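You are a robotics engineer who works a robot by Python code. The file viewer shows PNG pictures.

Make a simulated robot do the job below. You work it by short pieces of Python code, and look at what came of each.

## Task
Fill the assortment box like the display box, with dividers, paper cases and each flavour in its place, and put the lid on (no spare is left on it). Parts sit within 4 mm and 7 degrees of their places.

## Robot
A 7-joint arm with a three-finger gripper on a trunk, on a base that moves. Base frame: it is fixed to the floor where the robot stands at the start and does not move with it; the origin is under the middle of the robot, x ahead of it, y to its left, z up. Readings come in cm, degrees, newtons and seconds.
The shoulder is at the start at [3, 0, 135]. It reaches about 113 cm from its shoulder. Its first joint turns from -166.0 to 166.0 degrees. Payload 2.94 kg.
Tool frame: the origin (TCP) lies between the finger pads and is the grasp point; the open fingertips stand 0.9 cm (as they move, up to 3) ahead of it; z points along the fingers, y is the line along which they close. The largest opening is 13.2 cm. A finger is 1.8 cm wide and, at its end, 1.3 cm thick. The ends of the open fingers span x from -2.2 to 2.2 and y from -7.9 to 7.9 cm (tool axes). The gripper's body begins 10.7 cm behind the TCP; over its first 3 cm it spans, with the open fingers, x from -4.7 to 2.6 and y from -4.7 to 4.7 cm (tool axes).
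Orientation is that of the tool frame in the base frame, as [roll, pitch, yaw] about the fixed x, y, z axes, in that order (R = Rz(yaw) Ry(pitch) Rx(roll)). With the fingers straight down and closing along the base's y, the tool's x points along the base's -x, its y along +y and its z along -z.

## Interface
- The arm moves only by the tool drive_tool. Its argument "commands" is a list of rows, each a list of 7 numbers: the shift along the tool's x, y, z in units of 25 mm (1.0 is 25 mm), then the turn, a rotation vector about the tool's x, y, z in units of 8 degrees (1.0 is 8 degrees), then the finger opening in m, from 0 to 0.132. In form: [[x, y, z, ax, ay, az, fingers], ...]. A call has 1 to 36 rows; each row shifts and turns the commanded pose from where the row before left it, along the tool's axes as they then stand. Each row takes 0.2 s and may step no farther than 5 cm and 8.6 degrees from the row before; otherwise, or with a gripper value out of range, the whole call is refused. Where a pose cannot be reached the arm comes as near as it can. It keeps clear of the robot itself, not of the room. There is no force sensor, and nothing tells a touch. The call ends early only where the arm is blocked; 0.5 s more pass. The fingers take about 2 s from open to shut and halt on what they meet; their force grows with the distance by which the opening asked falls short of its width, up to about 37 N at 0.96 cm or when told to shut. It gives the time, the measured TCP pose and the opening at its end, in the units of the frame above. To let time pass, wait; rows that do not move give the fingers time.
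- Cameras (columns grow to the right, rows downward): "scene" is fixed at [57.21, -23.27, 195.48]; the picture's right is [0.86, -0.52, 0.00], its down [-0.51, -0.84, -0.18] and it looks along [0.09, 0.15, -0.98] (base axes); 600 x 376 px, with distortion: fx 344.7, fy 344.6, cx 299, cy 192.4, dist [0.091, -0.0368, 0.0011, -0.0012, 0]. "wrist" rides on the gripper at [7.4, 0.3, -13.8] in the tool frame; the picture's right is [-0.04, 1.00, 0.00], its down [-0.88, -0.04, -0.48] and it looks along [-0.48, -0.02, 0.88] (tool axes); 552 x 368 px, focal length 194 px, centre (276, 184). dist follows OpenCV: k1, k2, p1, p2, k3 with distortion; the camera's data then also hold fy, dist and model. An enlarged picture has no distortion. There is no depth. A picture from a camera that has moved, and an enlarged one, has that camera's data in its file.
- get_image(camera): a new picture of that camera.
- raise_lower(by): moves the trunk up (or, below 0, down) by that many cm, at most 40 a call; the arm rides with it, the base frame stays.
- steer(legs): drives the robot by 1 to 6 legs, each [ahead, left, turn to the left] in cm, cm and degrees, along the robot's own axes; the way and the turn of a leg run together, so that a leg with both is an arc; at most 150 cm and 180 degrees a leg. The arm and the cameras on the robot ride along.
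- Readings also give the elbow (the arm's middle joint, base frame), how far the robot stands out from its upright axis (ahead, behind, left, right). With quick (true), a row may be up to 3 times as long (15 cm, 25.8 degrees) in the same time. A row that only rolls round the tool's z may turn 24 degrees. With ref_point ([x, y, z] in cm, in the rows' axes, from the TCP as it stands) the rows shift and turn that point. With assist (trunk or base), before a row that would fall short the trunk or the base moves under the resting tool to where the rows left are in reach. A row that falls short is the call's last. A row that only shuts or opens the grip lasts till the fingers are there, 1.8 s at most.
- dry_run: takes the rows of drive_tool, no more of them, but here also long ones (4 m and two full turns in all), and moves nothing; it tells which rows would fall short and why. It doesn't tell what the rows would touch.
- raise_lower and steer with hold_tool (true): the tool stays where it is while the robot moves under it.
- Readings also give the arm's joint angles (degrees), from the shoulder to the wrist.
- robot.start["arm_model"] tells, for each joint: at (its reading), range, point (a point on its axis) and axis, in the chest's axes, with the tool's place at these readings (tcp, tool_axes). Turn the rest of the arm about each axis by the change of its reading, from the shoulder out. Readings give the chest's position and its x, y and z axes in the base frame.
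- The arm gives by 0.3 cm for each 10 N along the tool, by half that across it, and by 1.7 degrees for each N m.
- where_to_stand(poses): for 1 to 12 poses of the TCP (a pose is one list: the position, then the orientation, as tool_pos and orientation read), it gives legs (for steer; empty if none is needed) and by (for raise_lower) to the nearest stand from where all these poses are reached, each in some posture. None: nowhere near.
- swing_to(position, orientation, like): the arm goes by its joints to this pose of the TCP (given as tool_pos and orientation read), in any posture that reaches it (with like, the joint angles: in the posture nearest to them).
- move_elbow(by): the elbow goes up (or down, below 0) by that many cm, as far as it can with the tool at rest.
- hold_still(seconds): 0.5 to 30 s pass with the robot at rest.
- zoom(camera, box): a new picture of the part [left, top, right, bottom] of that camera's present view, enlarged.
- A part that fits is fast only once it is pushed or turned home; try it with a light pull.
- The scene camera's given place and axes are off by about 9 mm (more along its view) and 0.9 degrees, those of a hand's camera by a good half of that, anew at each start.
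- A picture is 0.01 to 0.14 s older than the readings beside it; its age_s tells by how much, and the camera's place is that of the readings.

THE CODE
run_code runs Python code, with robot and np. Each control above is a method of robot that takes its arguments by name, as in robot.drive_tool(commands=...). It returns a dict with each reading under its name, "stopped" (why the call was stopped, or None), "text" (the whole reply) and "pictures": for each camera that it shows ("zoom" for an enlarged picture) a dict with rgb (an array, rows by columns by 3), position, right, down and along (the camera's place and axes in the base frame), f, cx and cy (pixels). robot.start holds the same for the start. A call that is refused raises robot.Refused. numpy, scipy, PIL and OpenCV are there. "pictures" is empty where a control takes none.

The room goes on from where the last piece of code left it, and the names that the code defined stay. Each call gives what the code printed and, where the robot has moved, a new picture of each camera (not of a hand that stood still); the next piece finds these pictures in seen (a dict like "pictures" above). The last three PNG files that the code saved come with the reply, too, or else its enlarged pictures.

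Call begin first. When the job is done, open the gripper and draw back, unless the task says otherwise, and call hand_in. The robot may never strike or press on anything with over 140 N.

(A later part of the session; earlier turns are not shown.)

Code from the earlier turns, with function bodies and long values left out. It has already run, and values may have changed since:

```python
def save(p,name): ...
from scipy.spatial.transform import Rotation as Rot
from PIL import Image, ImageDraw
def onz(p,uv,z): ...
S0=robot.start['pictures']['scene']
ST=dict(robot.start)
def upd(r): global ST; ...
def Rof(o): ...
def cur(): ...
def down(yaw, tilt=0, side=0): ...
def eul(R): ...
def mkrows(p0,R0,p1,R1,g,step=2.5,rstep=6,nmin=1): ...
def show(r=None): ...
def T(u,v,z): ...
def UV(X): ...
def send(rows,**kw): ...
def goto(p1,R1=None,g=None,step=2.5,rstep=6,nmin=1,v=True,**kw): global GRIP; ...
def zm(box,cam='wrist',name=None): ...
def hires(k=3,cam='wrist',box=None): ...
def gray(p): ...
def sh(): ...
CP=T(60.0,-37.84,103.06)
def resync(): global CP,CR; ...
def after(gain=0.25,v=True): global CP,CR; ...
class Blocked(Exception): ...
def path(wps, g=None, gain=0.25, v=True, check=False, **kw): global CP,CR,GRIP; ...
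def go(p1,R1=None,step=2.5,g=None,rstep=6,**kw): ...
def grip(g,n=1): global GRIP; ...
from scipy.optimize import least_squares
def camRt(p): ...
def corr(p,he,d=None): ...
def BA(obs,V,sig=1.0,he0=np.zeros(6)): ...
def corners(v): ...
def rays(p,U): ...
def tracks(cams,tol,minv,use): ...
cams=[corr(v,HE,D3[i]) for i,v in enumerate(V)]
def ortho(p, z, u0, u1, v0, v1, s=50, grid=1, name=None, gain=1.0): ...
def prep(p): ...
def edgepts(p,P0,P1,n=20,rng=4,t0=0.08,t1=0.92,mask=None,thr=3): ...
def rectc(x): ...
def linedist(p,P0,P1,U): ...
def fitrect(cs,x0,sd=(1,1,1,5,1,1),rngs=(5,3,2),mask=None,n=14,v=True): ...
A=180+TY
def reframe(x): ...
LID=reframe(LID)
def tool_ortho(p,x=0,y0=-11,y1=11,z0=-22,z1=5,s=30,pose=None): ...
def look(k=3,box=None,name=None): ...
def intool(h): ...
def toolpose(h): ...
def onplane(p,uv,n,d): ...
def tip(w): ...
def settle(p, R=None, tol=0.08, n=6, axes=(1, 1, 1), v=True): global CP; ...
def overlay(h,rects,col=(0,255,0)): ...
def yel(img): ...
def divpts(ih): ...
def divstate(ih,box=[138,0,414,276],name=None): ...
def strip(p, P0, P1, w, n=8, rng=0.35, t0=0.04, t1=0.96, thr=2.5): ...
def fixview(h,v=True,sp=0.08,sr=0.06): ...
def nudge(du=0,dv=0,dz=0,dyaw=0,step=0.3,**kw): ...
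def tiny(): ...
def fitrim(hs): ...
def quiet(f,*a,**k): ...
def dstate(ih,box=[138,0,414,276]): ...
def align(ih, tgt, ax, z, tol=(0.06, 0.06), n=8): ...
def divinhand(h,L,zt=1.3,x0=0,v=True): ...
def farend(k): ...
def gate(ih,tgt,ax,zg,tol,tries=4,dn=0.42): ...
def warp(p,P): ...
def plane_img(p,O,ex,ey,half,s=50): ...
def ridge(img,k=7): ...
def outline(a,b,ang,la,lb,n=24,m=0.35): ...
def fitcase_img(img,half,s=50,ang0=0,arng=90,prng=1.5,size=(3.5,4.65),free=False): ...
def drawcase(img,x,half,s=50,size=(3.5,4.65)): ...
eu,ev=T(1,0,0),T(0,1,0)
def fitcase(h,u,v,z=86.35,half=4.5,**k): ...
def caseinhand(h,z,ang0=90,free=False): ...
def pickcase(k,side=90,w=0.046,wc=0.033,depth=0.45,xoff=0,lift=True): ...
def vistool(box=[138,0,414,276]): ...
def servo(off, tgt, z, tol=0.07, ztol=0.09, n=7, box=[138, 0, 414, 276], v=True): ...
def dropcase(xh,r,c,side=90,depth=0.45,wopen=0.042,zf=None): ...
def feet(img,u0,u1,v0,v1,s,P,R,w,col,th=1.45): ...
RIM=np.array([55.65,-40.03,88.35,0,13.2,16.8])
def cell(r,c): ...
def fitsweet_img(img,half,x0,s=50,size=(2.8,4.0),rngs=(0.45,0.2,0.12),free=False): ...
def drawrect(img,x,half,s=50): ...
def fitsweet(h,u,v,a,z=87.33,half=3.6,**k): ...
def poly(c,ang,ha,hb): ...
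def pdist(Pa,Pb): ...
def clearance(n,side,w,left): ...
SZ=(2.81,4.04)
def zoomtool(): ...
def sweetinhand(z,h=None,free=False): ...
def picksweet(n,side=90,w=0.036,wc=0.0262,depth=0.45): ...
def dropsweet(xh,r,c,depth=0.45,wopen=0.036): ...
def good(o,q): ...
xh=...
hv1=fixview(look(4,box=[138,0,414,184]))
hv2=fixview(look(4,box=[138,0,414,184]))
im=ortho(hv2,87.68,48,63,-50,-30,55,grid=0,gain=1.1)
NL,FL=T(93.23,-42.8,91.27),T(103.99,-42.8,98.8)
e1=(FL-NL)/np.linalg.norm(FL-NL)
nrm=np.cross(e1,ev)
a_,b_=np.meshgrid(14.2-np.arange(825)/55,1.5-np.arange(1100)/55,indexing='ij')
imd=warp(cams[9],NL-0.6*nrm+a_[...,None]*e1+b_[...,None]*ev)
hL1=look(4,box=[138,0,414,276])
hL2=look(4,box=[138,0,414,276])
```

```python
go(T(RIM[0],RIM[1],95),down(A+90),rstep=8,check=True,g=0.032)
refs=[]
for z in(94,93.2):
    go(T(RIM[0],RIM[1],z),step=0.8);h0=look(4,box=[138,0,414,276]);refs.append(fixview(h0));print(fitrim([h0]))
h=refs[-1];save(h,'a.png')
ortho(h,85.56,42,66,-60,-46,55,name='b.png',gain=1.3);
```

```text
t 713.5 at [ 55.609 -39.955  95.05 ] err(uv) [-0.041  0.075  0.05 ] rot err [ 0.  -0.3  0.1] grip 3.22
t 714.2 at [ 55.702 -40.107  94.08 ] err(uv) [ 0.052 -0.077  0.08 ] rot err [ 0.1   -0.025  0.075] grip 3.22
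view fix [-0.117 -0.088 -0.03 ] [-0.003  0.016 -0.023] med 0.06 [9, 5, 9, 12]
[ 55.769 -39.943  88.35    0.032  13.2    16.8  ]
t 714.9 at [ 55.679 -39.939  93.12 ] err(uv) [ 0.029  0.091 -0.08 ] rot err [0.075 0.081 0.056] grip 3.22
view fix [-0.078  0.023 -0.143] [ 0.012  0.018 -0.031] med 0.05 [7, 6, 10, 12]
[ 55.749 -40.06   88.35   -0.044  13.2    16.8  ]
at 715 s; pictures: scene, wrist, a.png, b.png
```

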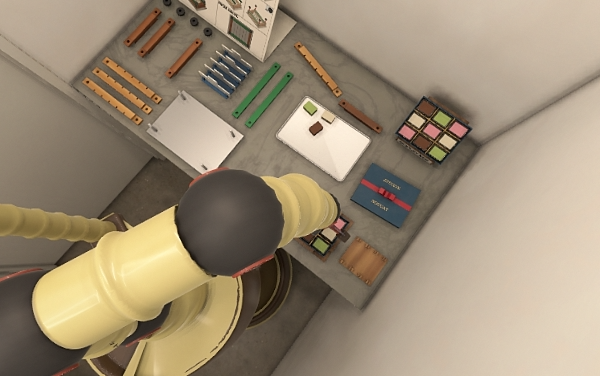

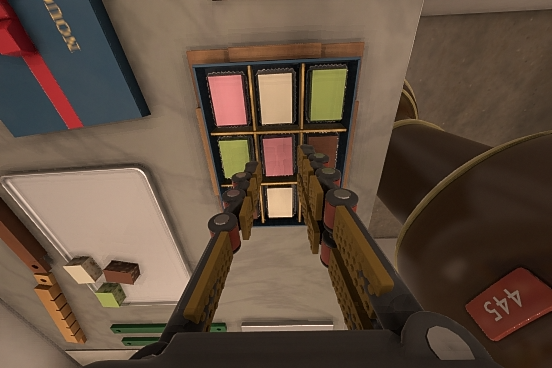

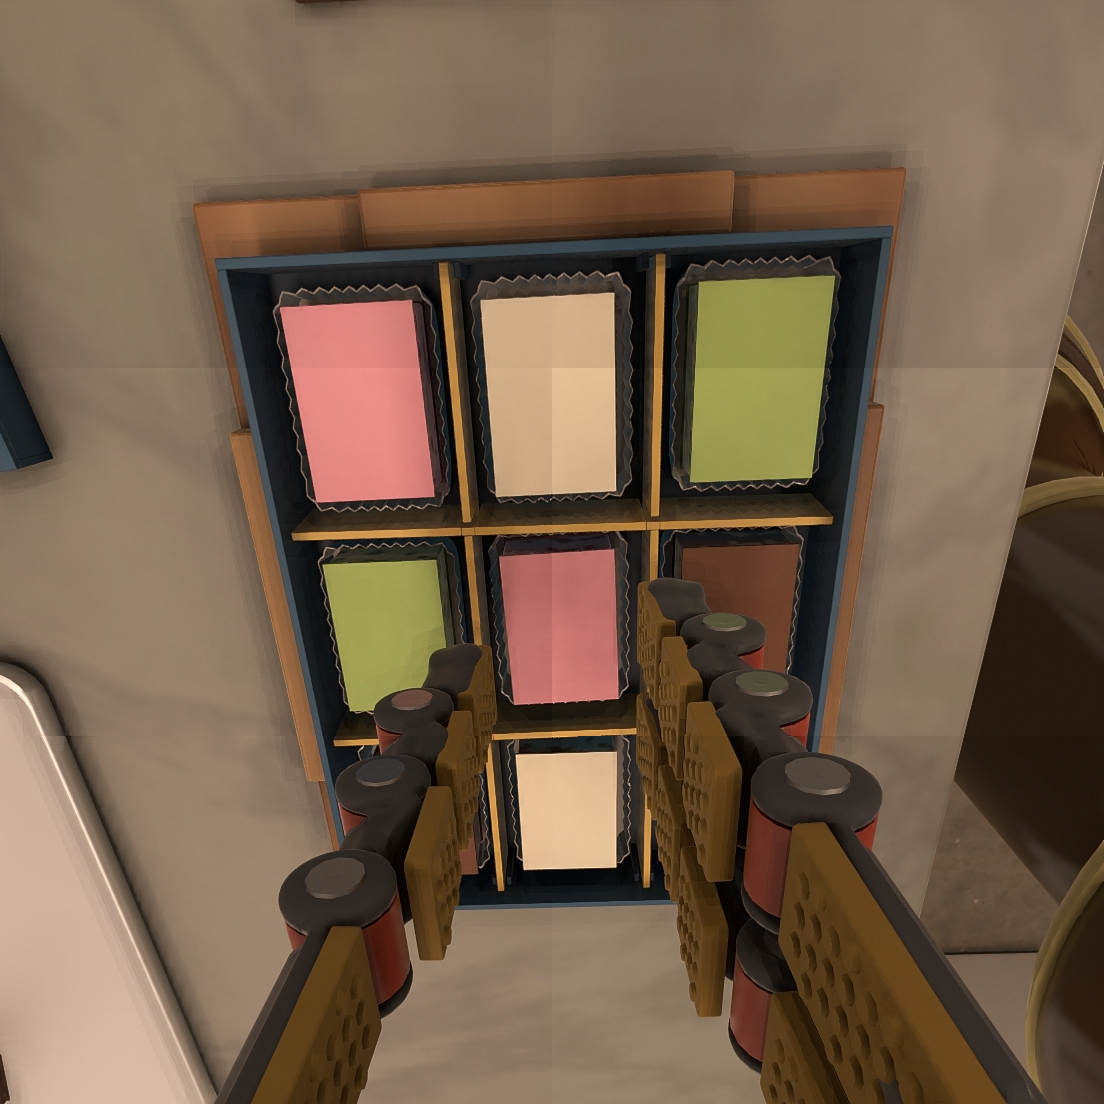

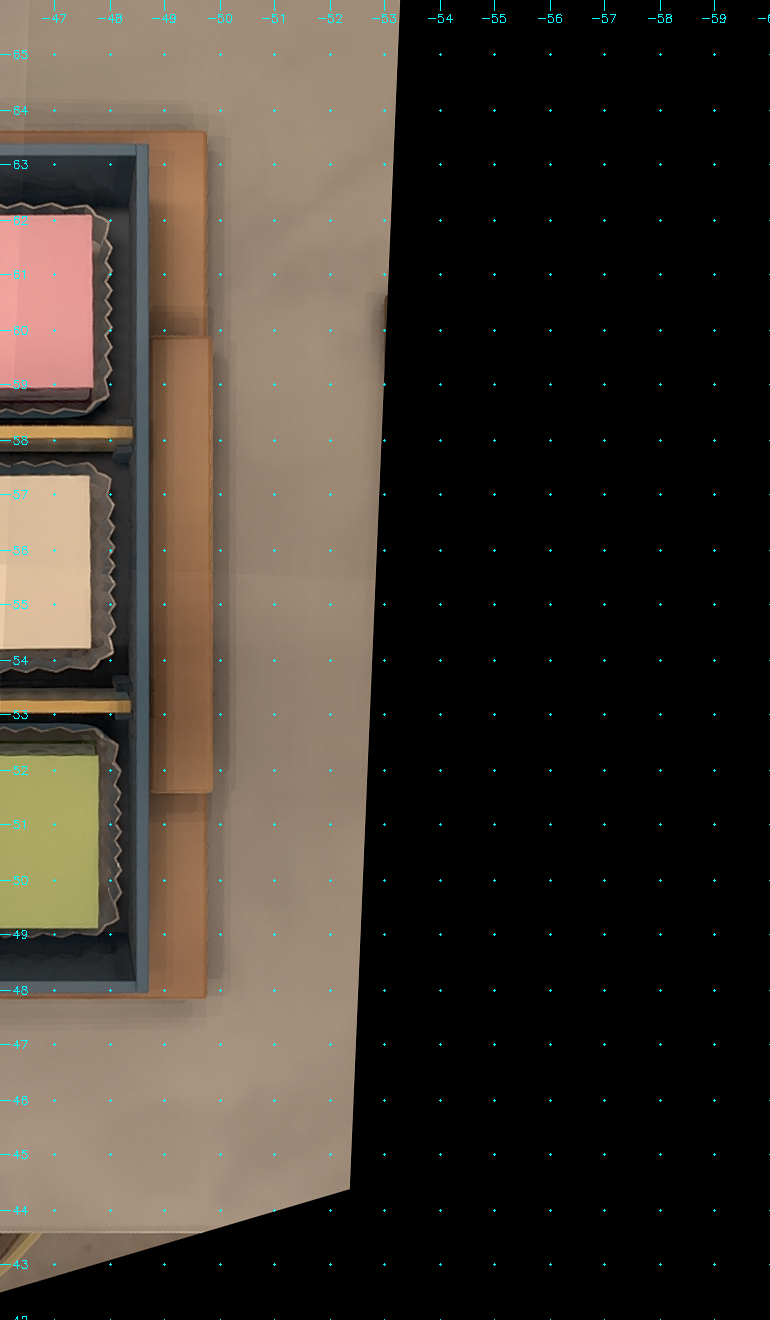

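```python
h=refs[-1]
LN=[]
def addline(P0,P1,rng=4):
    U=edgepts(h,P0,P1,16,rng,0.02,0.98);Q=np.array([onz(h,u,P0[2]) for u in U]);c=Q.mean(0);d=np.linalg.svd(Q-c)[2][0]
    a,b=c+d*((P0-c)@d),c+d*((P1-c)@d);LN.append((a,b));print(UV(a),UV(b),len(U),np.std(linedist(h,a,b,U)).round(2))
addline(T(48.3,-49.76,85.56),T(51.2,-49.76,85.56));addline(T(60.3,-49.76,85.56),T(63.2,-49.76,85.56))
addline(onz(h,(375,190),86.3),onz(h,(720,172),86.3))
addline(onz(h,(1095,205),85.15),onz(h,(1072,310),85.15));addline(onz(h,(1035,440),85.15),onz(h,(930,890),85.15),6)
addline(onz(h,(70,735),85.9),onz(h,(205,1060),85.9),6)
def fixlid(h0,v=True):
    d=np.zeros(6);prep(h0)
    for rng in(12,4):
        p=corr(h0,np.zeros(6),d);E=[(a,b,edgepts(p,a,b,12,rng,0.05,0.95)) for a,b in LN]
        def f(y):
            q=corr(h0,np.zeros(6),y);return np.concatenate([y[:3]/0.08,y[3:]/0.07]+[linedist(q,a,b,U)/1.0 for a,b,U in E if len(U)])
        s=least_squares(f,d,loss='soft_l1',f_scale=1.5);s=least_squares(f,s.x,loss='cauchy',f_scale=2);d=s.x
    if v: print(' ref fix',UV(d[:3]),d[3:],'med',np.median(np.abs(s.fun[6:])).round(2),[len(U) for a,b,U in E])
    return corr(h0,np.zeros(6),d)
t=fixlid(corr(refs[0],np.zeros(6),np.array([.1,-.1,0.05,0,0,0])));print(UV(toolpose(t)[0]),UV(toolpose(refs[0])[0]))
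go(T(RIM[0],RIM[1],95),v=False)
RL=down(A+96)
print('camera at v',UV(T(76.79,-52.53,89.74)+RL.apply([7.4,0,-13.8])))
go(T(76.79,-52.53,94),RL,check=True)
go(T(76.79,-52.53,91.5),step=0.8)
hh=look(4,box=[138,0,414,276]);L2=fitrect([hh],LID,sd=(1,1,.01,3,.001,.001),rngs=(14,5,2));save(hh,'a.png')
```

```text
[ 48.3   -49.776  85.56 ] [ 51.2   -49.745  85.56 ] 16 1.04
[ 60.3  -49.7   85.56] [ 63.2  -49.71  85.56] 16 0.58
[ 59.352 -49.762  86.3  ] [ 52.02 -49.79  86.3 ] 16 1.07
[ 43.34  -48.926  85.15 ] [ 43.343 -46.837  85.15 ] 16 0.05
[ 43.34  -43.904  85.15 ] [ 43.361 -29.056  85.15 ] 16 0.73
[ 70.865 -36.666  85.9  ] [ 70.462 -22.099  85.9  ] 16 0.03
 ref fix [-0.039  0.14  -0.06 ] [-0.017  0.021  0.019] med 0.22 [12, 12, 12, 12, 11, 12]
[ 55.726 -40.088  93.993] [ 55.715 -40.098  94.004]
camera at v [ 77.564 -59.889 103.54 ]
t 718.8 at [ 76.964 -52.455  93.92 ] err(uv) [ 0.174  0.075 -0.08 ] rot err [-0.01   0.099 -0.2  ] grip 3.22
t 720.3 at [ 76.883 -52.585  91.4  ] err(uv) [ 0.093 -0.055 -0.1  ] rot err [-0.008  0.075 -0.15 ] grip 3.22
rect [ 76.776 -52.465  86.715   5.975  14.041  17.649] med px 0.14 n 46
at 720 s; pictures: scene, wrist, a.png
```

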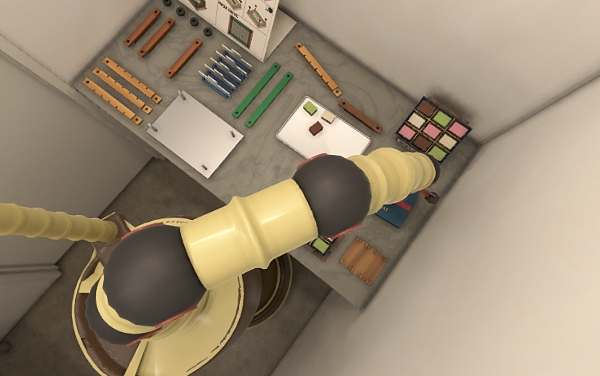

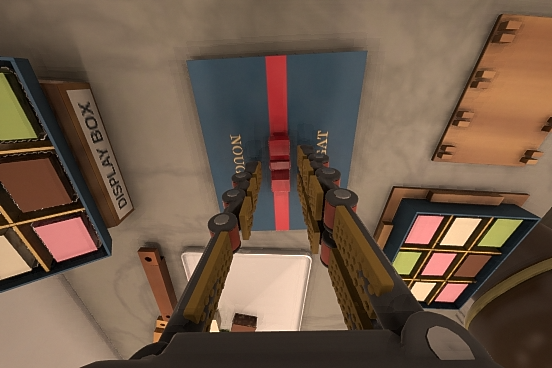

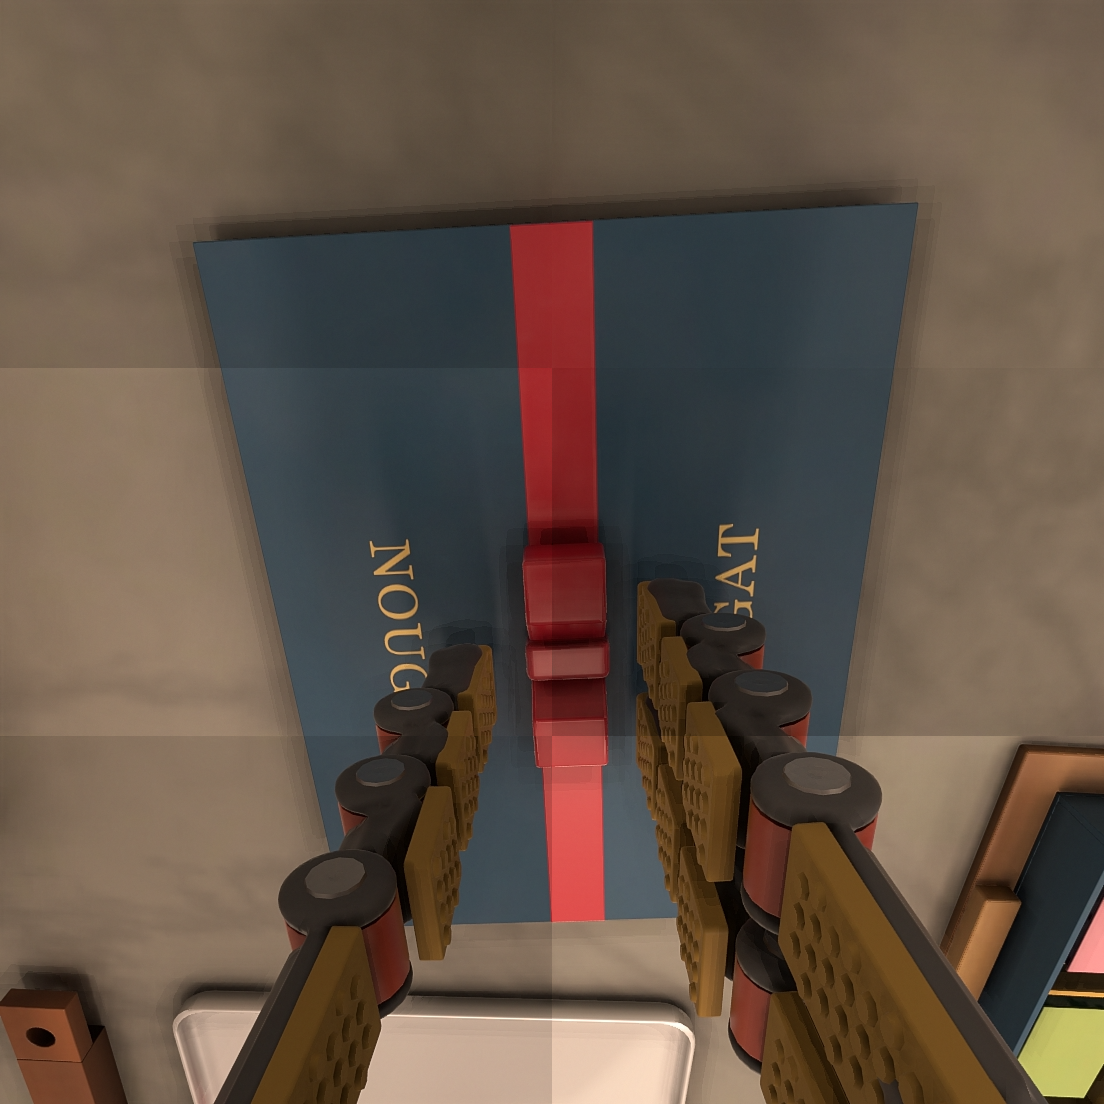

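```python
PL=T(76.78,-52.5,89.78)
go(PL,step=0.5);settle(PL,tol=0.1,n=4)
def lidcorn(y,dz=0):
    R=Rot.from_rotvec(np.radians(y[3:6]));return y[:3]+R.apply(np.array([[8.82,-7.02,dz],[8.82,7.02,dz],[-8.82,7.02,dz],[-8.82,-7.02,dz]]))
def lidinhand(h,y0,v=True):
    prep(h);q=intool(h);y=np.array(y0,float)
    for rng in(10,4,2):
        C=lidcorn(y);seg=[(0,0.03,0.97),(1,0.03,0.55),(3,0.42,0.97),(2,0.42,0.58)]
        E=[(k,edgepts(q,C[k],C[(k+1)%4],14,rng,a,b)) for k,a,b in seg]
        def f(y):
            C=lidcorn(y);return np.concatenate([(y-y0)/3]+[linedist(q,C[k],C[(k+1)%4],U) for k,U in E if len(U)])
        s=least_squares(f,y,loss='soft_l1',f_scale=0.7);s=least_squares(f,s.x,loss='cauchy',f_scale=0.7);y=s.x
    if v: print(' lid in hand',y,'med',np.median(np.abs(s.fun[6:])).round(2),[len(U) for k,U in E])
    return y
y0=lidinhand(look(4,box=[138,0,414,276]),np.array([0,0,3.02,0,0,0.]))
grip(0.0135,3);upd(robot.hold_still(seconds=0.5))
y1=lidinhand(look(4,box=[138,0,414,276]),y0)
go(PL+[0,0,1],step=0.3);go(PL+[0,0,2.5],step=0.6)
hh=look(4,box=[138,0,414,276]);yl=lidinhand(hh,y1);save(hh,'a.png')
```

```text
t 721.6 at [ 76.793 -52.626  89.59 ] err(uv) [ 0.013 -0.126 -0.19 ] rot err [ 0.094  0.066 -0.112] grip 3.22
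settled [ 76.725 -52.579  89.73 ] after 1
 lid in hand [-0.04  -0.053  3.003  0.066 -0.053 -0.169] med 0.05 [14, 14, 14, 14]
grip 2.0
 lid in hand [ 0.052 -0.021  2.998  0.072 -0.054 -0.162] med 0.06 [14, 14, 14, 14]
t 725.1 at [ 76.902 -52.421  90.78 ] err(uv) [0.122 0.079 0.   ] rot err [-0.027  0.045 -0.076] grip 2.0
t 726.6 at [ 76.597 -52.521  92.42 ] err(uv) [-0.183 -0.021  0.14 ] rot err [ 0.079  0.044 -0.057] grip 2.0
 lid in hand [ 0.055 -0.027  2.997 -0.086 -0.086 -0.177] med 0.08 [14, 14, 14, 14]
at 727 s; pictures: scene, wrist, a.png
```

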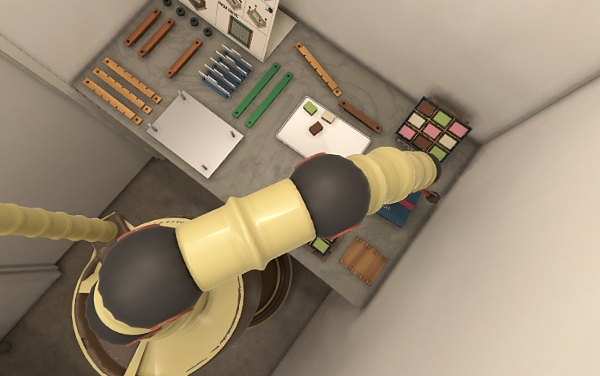

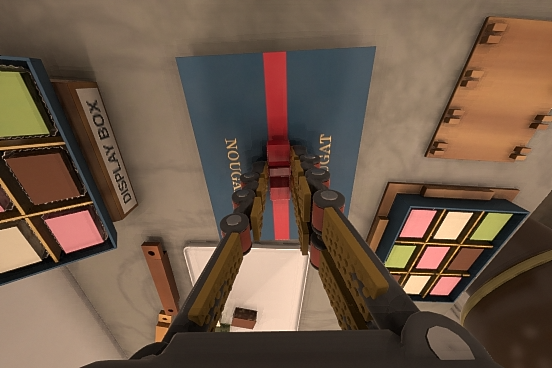

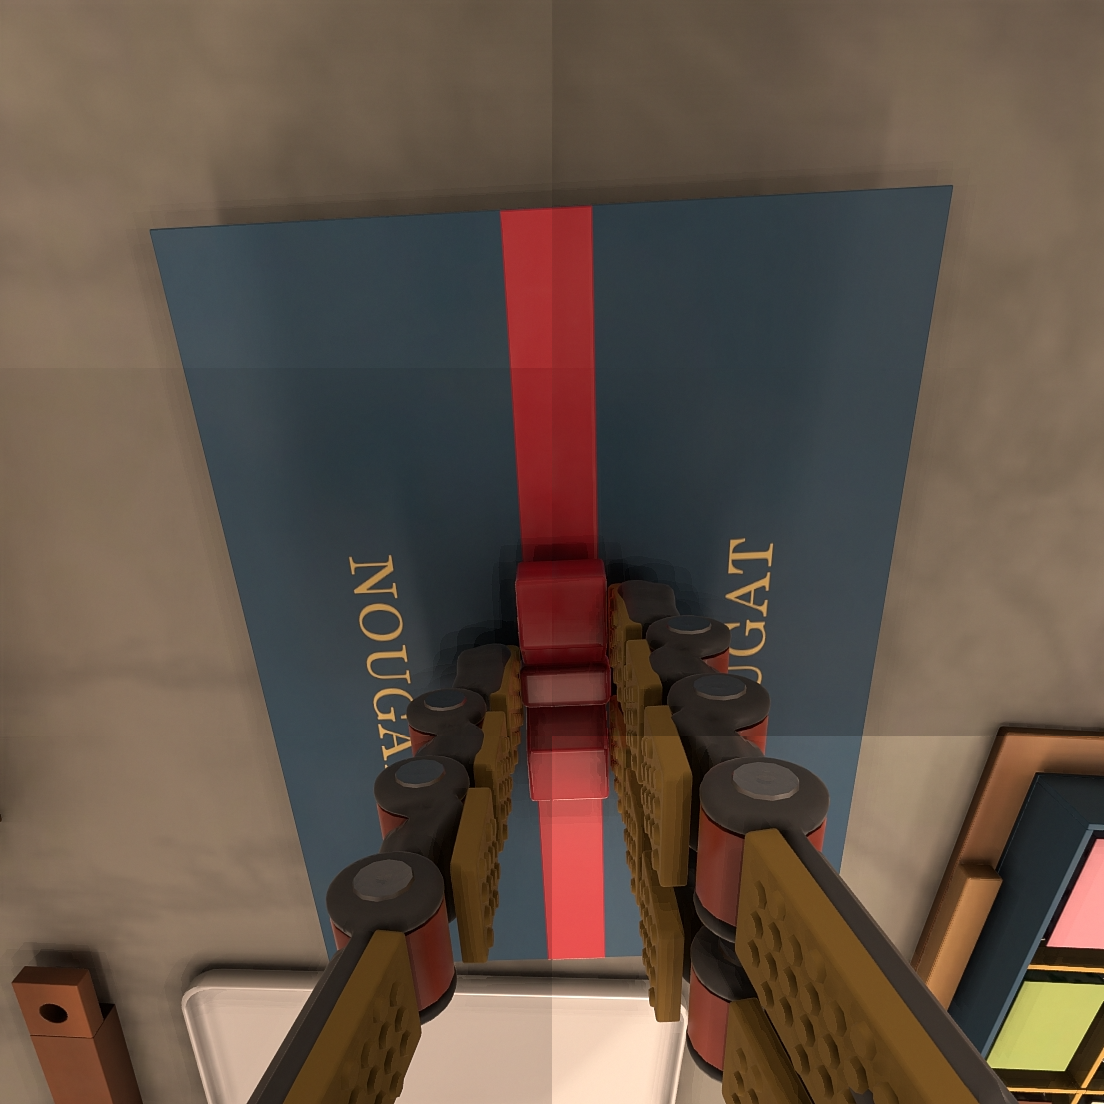

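```python
go(PL*[1,1,0]+[0,0,95.5],step=1.0,v=False)
RP=down(A+90-0.17)
go(T(70.5,-41,95.5),RP,step=1.5,check=True)
hx0=look(3,box=[276,0,460,245]);print(fitrim([hx0]));save(hx0,'b.png')
def lidstate(v=True):
    h0=look(4,box=[138,0,414,276]);h=fixlid(h0,v);y=lidinhand(h0,yl,v);P,R=toolpose(h)
    C=UV(P+R.apply(lidcorn(y,1.6)));c=C.mean(0);d=(C[2]+C[3]-C[0]-C[1])/2
    e=np.array([c[0]-RIM[0],c[1]-RIM[1],c[2],np.degrees(-d[0]/d[1])])
    print(' lid off',e,'corner z',C[:,2],'cmd z %.2f'%CP[2]);return h,e,C
go(T(RIM[0],RIM[1],95.5),step=1.5,check=True)
go(T(RIM[0],RIM[1],93.4),step=0.5)
h,e,C=lidstate();save(h,'a.png')
```

```text
t 730.1 at [ 70.401 -41.14   95.28 ] err(uv) [-0.099 -0.14  -0.22 ] rot err [-0.1   0.    0.17] grip 2.0
[ 55.196 -40.022  88.35    0.073  13.2    16.8  ]
t 732.6 at [ 55.622 -40.12   95.6  ] err(uv) [-0.028 -0.09   0.1  ] rot err [ 0.025 -0.     0.128] grip 2.0
t 734.1 at [ 55.638 -40.019  93.34 ] err(uv) [-0.012  0.011 -0.06 ] rot err [0.019 0.1   0.096] grip 2.0
 ref fix [ 0.062 -0.001 -0.021] [-0.044 -0.002  0.049] med 0.5 [12, 12, 12, 12, 12, 12]
 lid in hand [ 0.054 -0.026  3.    -0.07  -0.06  -0.174] med 0.06 [14, 14, 14, 14]
 lid off [ 0.029 -0.025 88.797  0.299] corner z [88.759 88.814 88.834 88.78 ] cmd z 93.39
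at 734 s; pictures: scene, wrist, b.png, a.png
```

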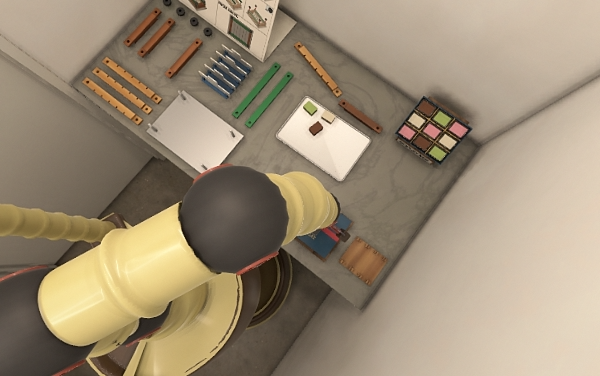

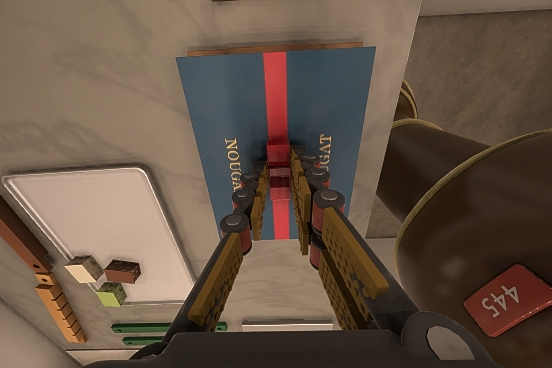

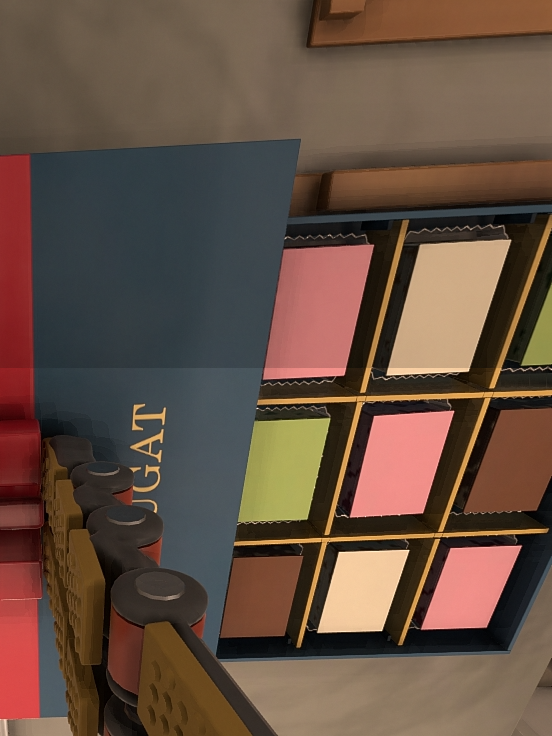

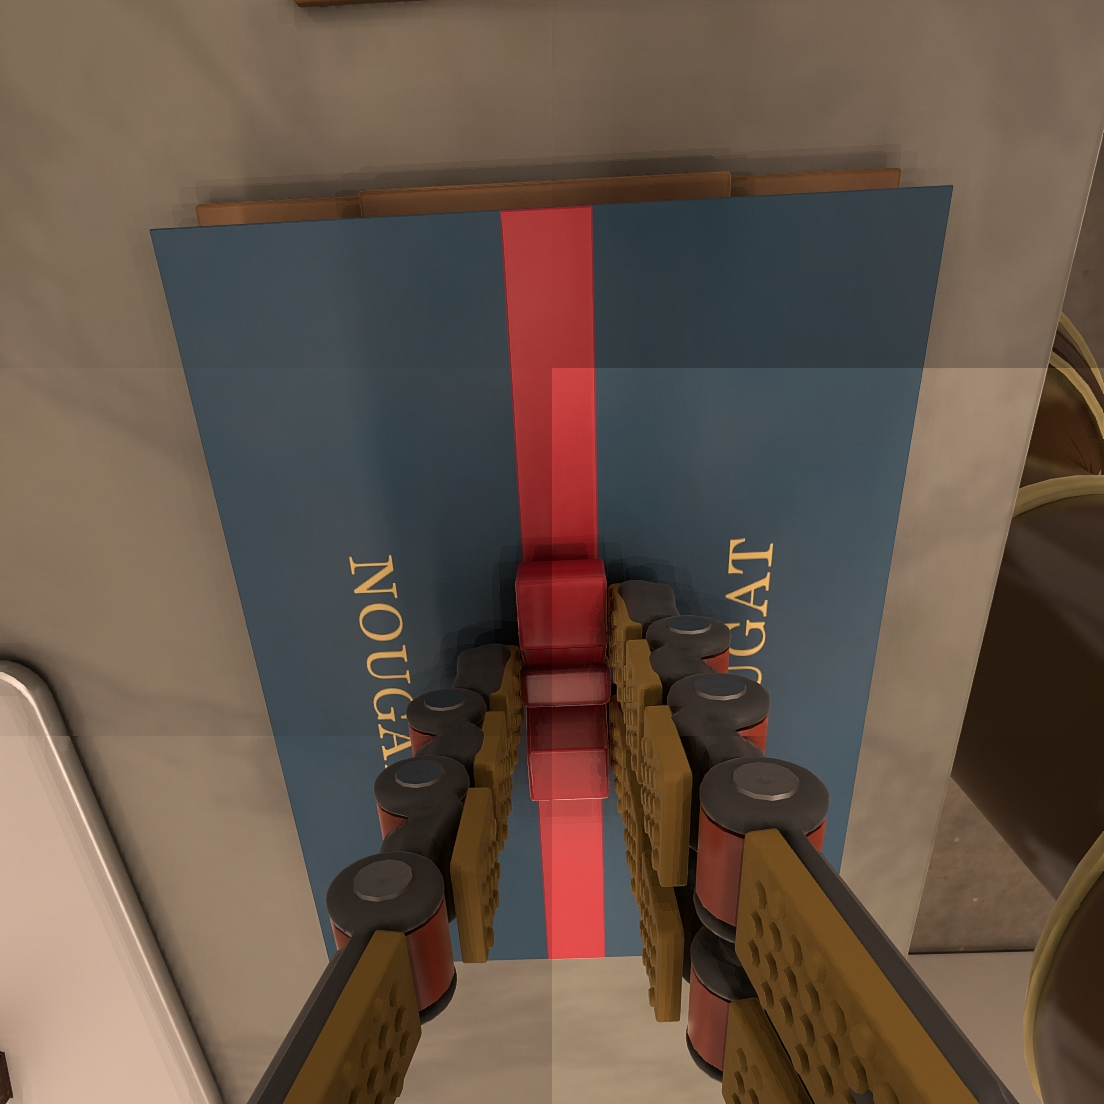

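```python
nudge(0,0,-0.25,-0.22);offs=[]
for it in range(8):
    h,e,C=lidstate(False);offs.append(e[:3]-UV(CP)+[RIM[0],RIM[1],0])
    if np.abs(e[:2]).max()<0.05 and abs(e[3])<0.25 and abs(e[2]-88.53)<0.13: break
    d=np.array([RIM[0],RIM[1],88.53])-np.mean(offs[-4:],0)-UV(CP)
    if np.linalg.norm(d)<0.03: d=d-0.03*np.sign(e[:3]-[0,0,88.53])
    nudge(*d,-0.5*e[3] if abs(e[3])>0.15 else 0)
nudge(0,0,-0.45,step=0.5);h,e,C=lidstate();save(h,'a.png')
```

```text
lid off [ 0.038 -0.072 88.618 -0.242] corner z [88.584 88.617 88.653 88.62 ] cmd z 93.14
 lid off [-0.202  0.046 88.113 -0.246] corner z [88.084 88.135 88.141 88.09 ] cmd z 93.05
 lid off [ 0.048  0.037 88.751  0.155] corner z [88.691 88.788 88.811 88.714] cmd z 93.26
 lid off [ 0.01   0.095 88.687  0.224] corner z [88.653 88.713 88.721 88.661] cmd z 93.18
 lid off [ 0.014  0.092 88.666  0.171] corner z [88.639 88.678 88.693 88.654] cmd z 93.14
 lid off [ 0.073 -0.061 88.694 -0.185] corner z [88.703 88.748 88.684 88.64 ] cmd z 93.13
 lid off [ 0.067 -0.024 88.544 -0.054] corner z [88.554 88.589 88.534 88.499] cmd z 93.01
 lid off [-0.011 -0.034 88.501 -0.018] corner z [88.501 88.547 88.501 88.456] cmd z 92.97
 ref fix [ 0.005 -0.095  0.054] [-0.006  0.015  0.089] med 0.27 [12, 12, 12, 10, 12, 12]
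 lid in hand [ 0.054 -0.025  3.    -0.045 -0.056 -0.167] med 0.06 [14, 14, 14, 14]
 lid off [ 0.008 -0.03  88.102 -0.061] corner z [88.115 88.167 88.09  88.037] cmd z 92.52
at 739 s; pictures: scene, wrist, a.png
```

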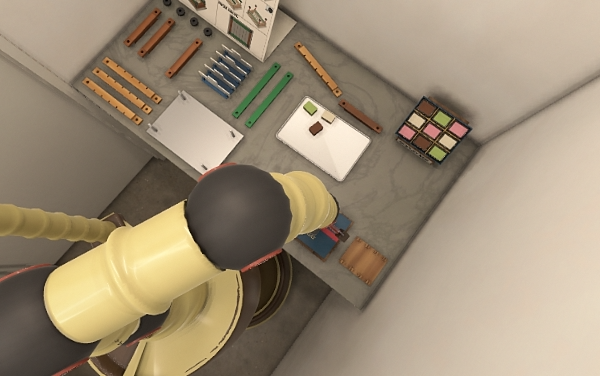

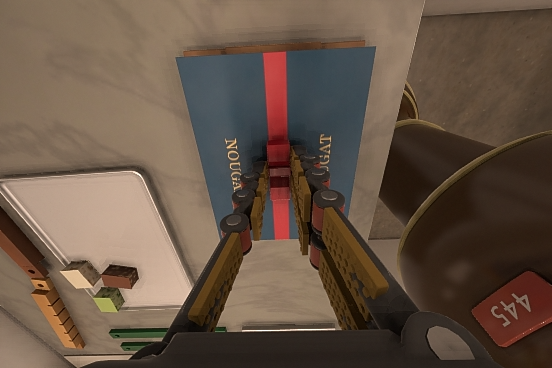

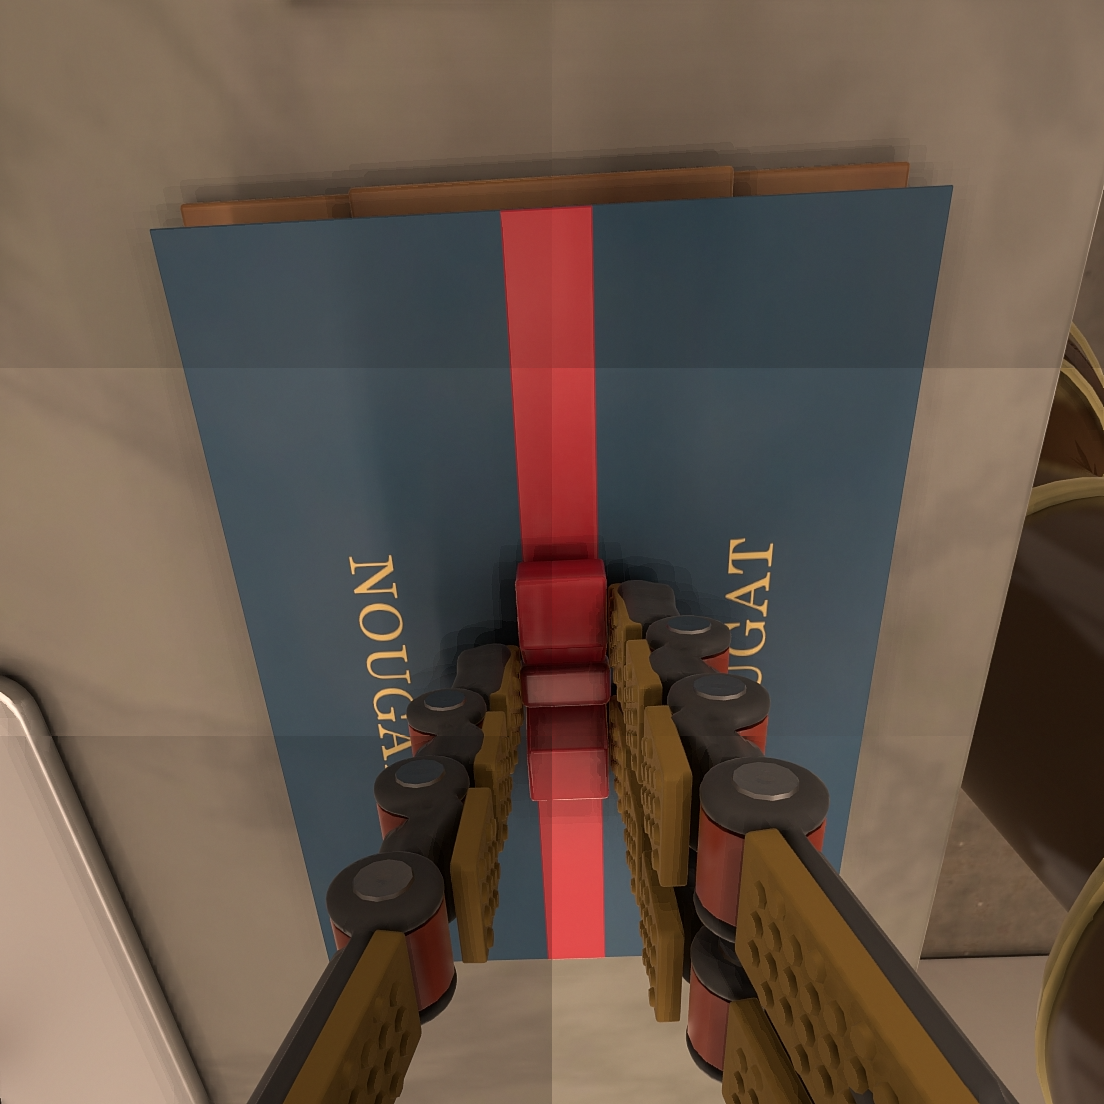

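```python
for dz in(-0.4,-0.4,-0.3,-0.25,-0.25):
    nudge(0,0,dz,step=0.15);h,e,C=lidstate(False);print('  lag %.2f'%(e[2]+4.6-CP[2]),ST['grip_width'])
    if np.ptp(C[:,2])>0.35 or e[2]+4.6-CP[2]>0.6: break
lidinhand(h,yl);save(h,'a.png')
```

```text
lid off [ 0.003 -0.056 87.607 -0.125] corner z [87.588 87.655 87.625 87.558] cmd z 92.12
  lag 0.09 2.0
 lid off [ 0.057 -0.089 87.251 -0.054] corner z [87.227 87.3   87.275 87.202] cmd z 91.72
  lag 0.13 2.0
 lid off [ 0.051 -0.062 86.962 -0.152] corner z [86.949 86.983 86.976 86.942] cmd z 91.42
  lag 0.14 2.0
 lid off [ 0.037 -0.065 86.946 -0.086] corner z [86.943 86.956 86.949 86.936] cmd z 91.17
  lag 0.38 2.0
 lid off [ 0.018 -0.067 86.914 -0.101] corner z [86.923 86.918 86.906 86.911] cmd z 90.92
  lag 0.60 2.0
 lid in hand [ 0.052 -0.015  3.     0.03  -0.195 -0.172] med 0.06 [14, 14, 14, 14]
at 742 s; pictures: scene, wrist, a.png
```

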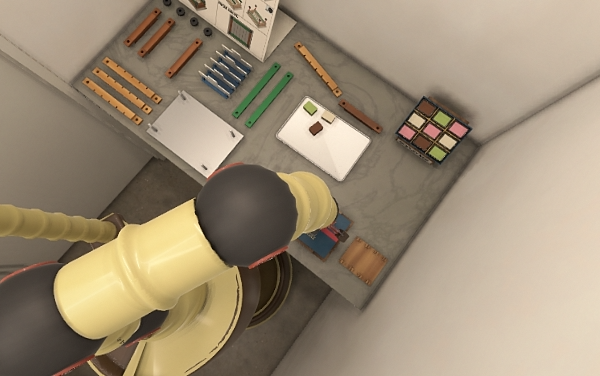

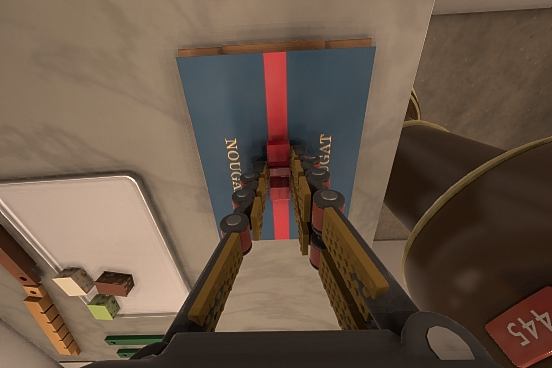

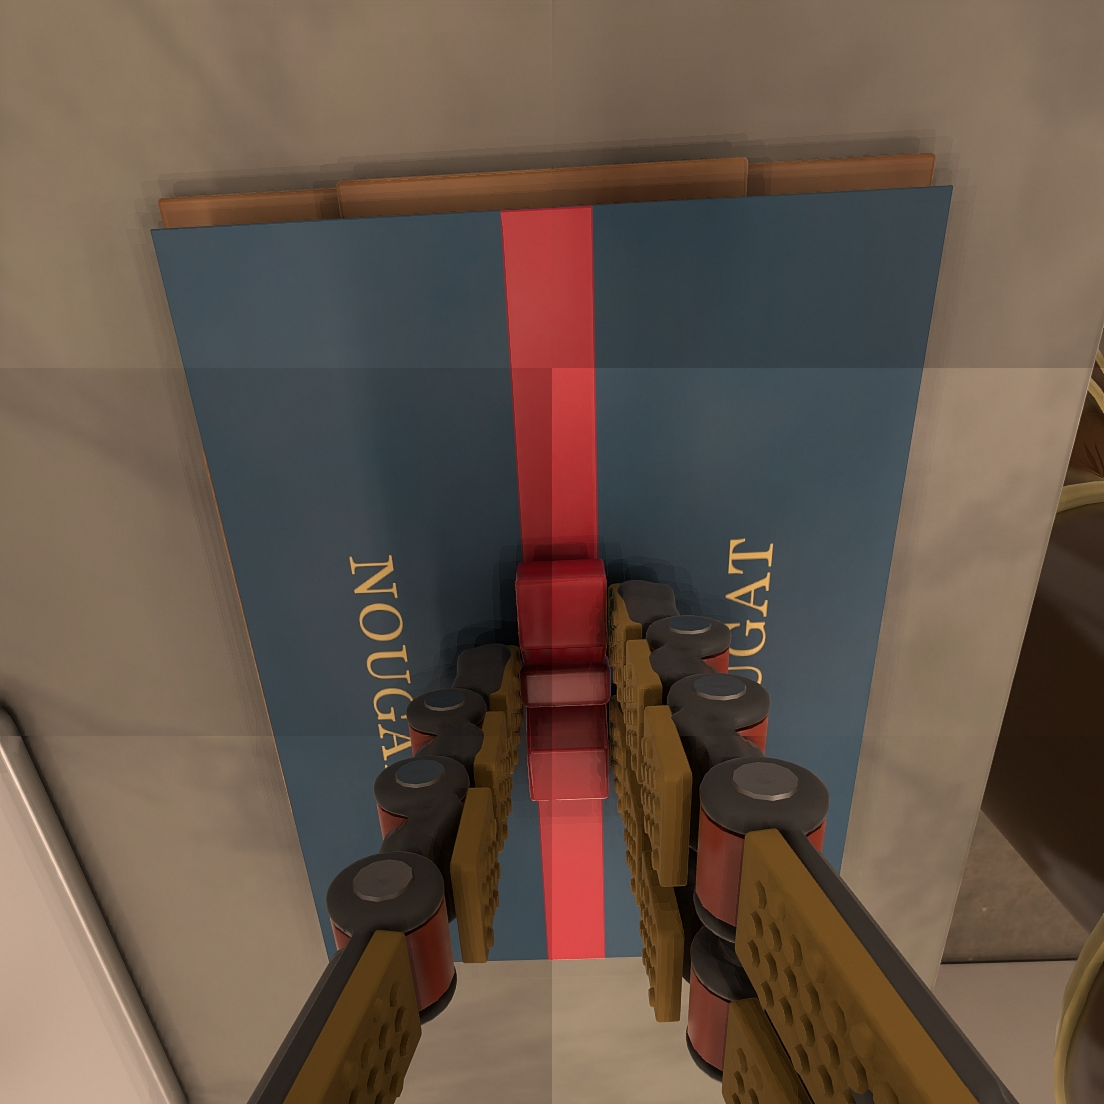

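```python
nudge(0,0,0.4,step=0.2)
grip(0.04,3)
go(CP+[0,0,6],step=1.0)
hF1=look(4,box=[138,0,414,276])
go(T(60,-38,97),down(A,-25),rstep=8,check=True,g=0.132)
go(T(60,-26,95),down(A-90,-35),rstep=8,check=True)
hF2=look(3);save(hF2,'a.png')
fitrect([hF1,hF2],[RIM[0],RIM[1],88.53,0,14.04,17.65],sd=(1,1,1,3,.001,.001),rngs=(8,4,2))
go(T(60,-22,106),down(A-40),rstep=8,check=True)
go(T(58,-8,114),down(A),rstep=8,check=True)
sF=zm([60,0,500,315],'scene','b.png')
```

```text
grip 4.04
t 745.9 at [ 55.627 -39.994  97.46 ] err(uv) [0.007 0.028 0.142] rot err [-0.186  0.076 -0.07 ] grip 4.04
t 748.6 at [ 60.029 -37.956  97.23 ] err(uv) [0.029 0.044 0.23 ] rot err [ 0.091 -0.1   -0.058] grip 13.19
Traceback (most recent call last):
  File "code84", line 7, in <module>
    go(T(60,-26,95),down(A-90,-35),rstep=8,check=True)
    ~~^^^^^^^^^^^^^^^^^^^^^^^^^^^^^^^^^^^^^^^^^^^^^^^^
  File "code12", line 31, in go
    def go(p1,R1=None,step=2.5,g=None,rstep=6,**kw): path([(p1,R1,step,rstep)],g=g,**kw)
                                                     ~~~~^^^^^^^^^^^^^^^^^^^^^^^^^^^^^^^
  File "code12", line 28, in path
    if 'every row is in reach' not in d['text']: raise Blocked(d['text'])
                                                 ^^^^^^^^^^^^^^^^^^^^^^^^
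Blocked: would fall short: row 2, 3, 4, 5, 6, 7, 8, 9, 10, 11, 12 (row 2: joint 3, 5, 7 at its end (1 is at the shoulder); short by 0.4 cm and 3.0 degrees; another posture of the arm reaches the last pose; with assist the robot looks for a place from which the rows are in reach)
at 749 s; pictures: scene, wrist, 2377_zoom.png, 2378_zoom.png, 2379_zoom.png
```

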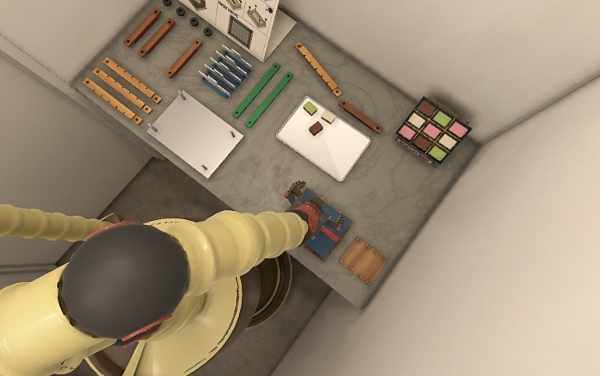

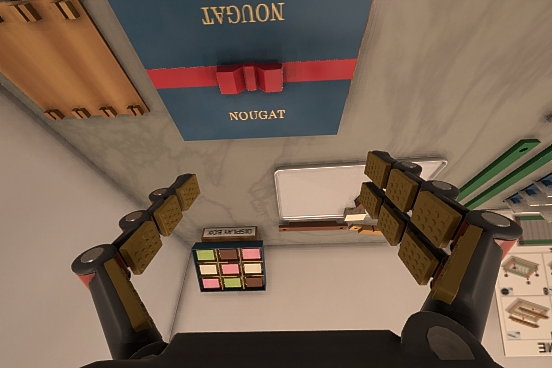

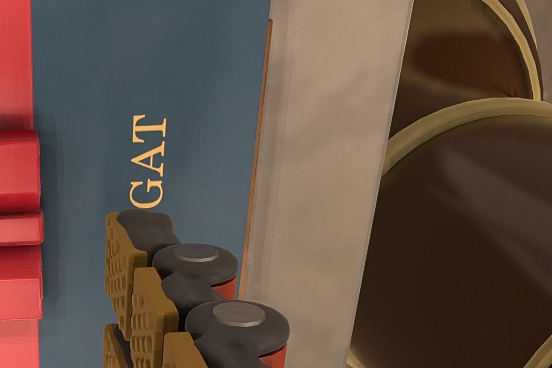

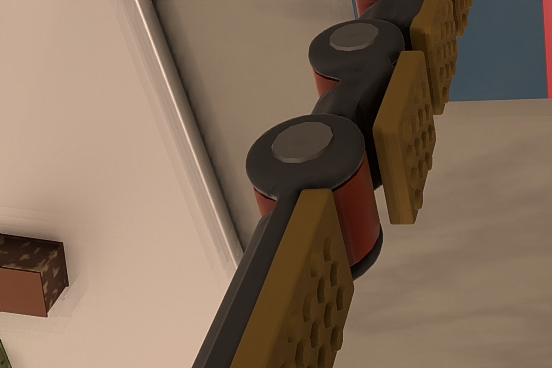

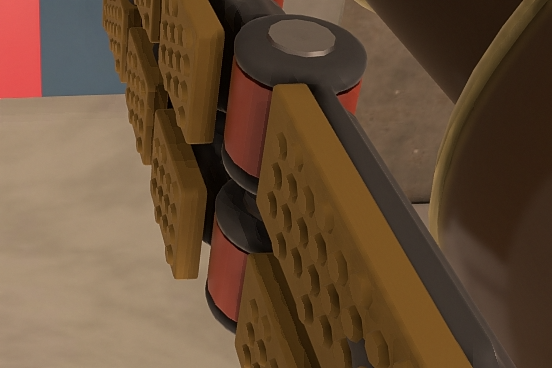

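```python
go(T(64,-34,99),down(A),rstep=6,check=True)
go(T(57,-22,97),down(A-90),rstep=8,check=True)
hF2=look(4,box=[138,92,414,276]);save(hF2,'a.png')
fitrect([hF1,hF2],[RIM[0],RIM[1],88.53,0,14.04,17.65],sd=(1,1,1,3,.001,.001),rngs=(8,4,2))
go(T(57,-20,110),down(A-30),rstep=8,check=True)
go(T(48,8,116),down(A),rstep=8,check=True)
sF=robot.get_image(camera='scene')['pictures']['scene']
Image.fromarray(np.concatenate([S0['rgb'][:320,60:500],sF['rgb'][:320,60:500]],1)).resize((1760,640),Image.LANCZOS).save('b.png')
zm([265,85,490,290],'scene','c.png');show()
```

```text
t 752.6 at [ 63.87  -34.193  98.79 ] err(uv) [-0.13  -0.193 -0.21 ] rot err [-0.002 -1.    -0.2  ] grip 13.19
t 756.7 at [ 56.89  -22.167  96.88 ] err(uv) [-0.11  -0.167 -0.12 ] rot err [-0.301 -0.8   -0.098] grip 13.19
rect [ 55.652 -39.991  88.577  -0.057  14.04   17.65 ] med px 0.29 n 71
t 759.0 at [ 56.967 -20.018 109.63 ] err(uv) [-0.033 -0.018 -0.37 ] rot err [-0.175 -0.707  0.301] grip 13.19
t 762.9 at [ 47.67    8.056 115.84 ] err(uv) [-0.33   0.056 -0.16 ] rot err [-0.2 -0.2 -0.2] grip 13.19
t 762.9 pos [41.83, 24.24, 115.84] ori [-179.8, 0.2, -159.7] grip 13.19 q [-71.6, 18.1, -7.4, 136.2, -0.4, 32.8, 51.7] elbow [33.54, -1.03, 175.29] trunk [-40.0, 14.0]
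at 763 s; pictures: scene, wrist, a.png, b.png, c.png
```

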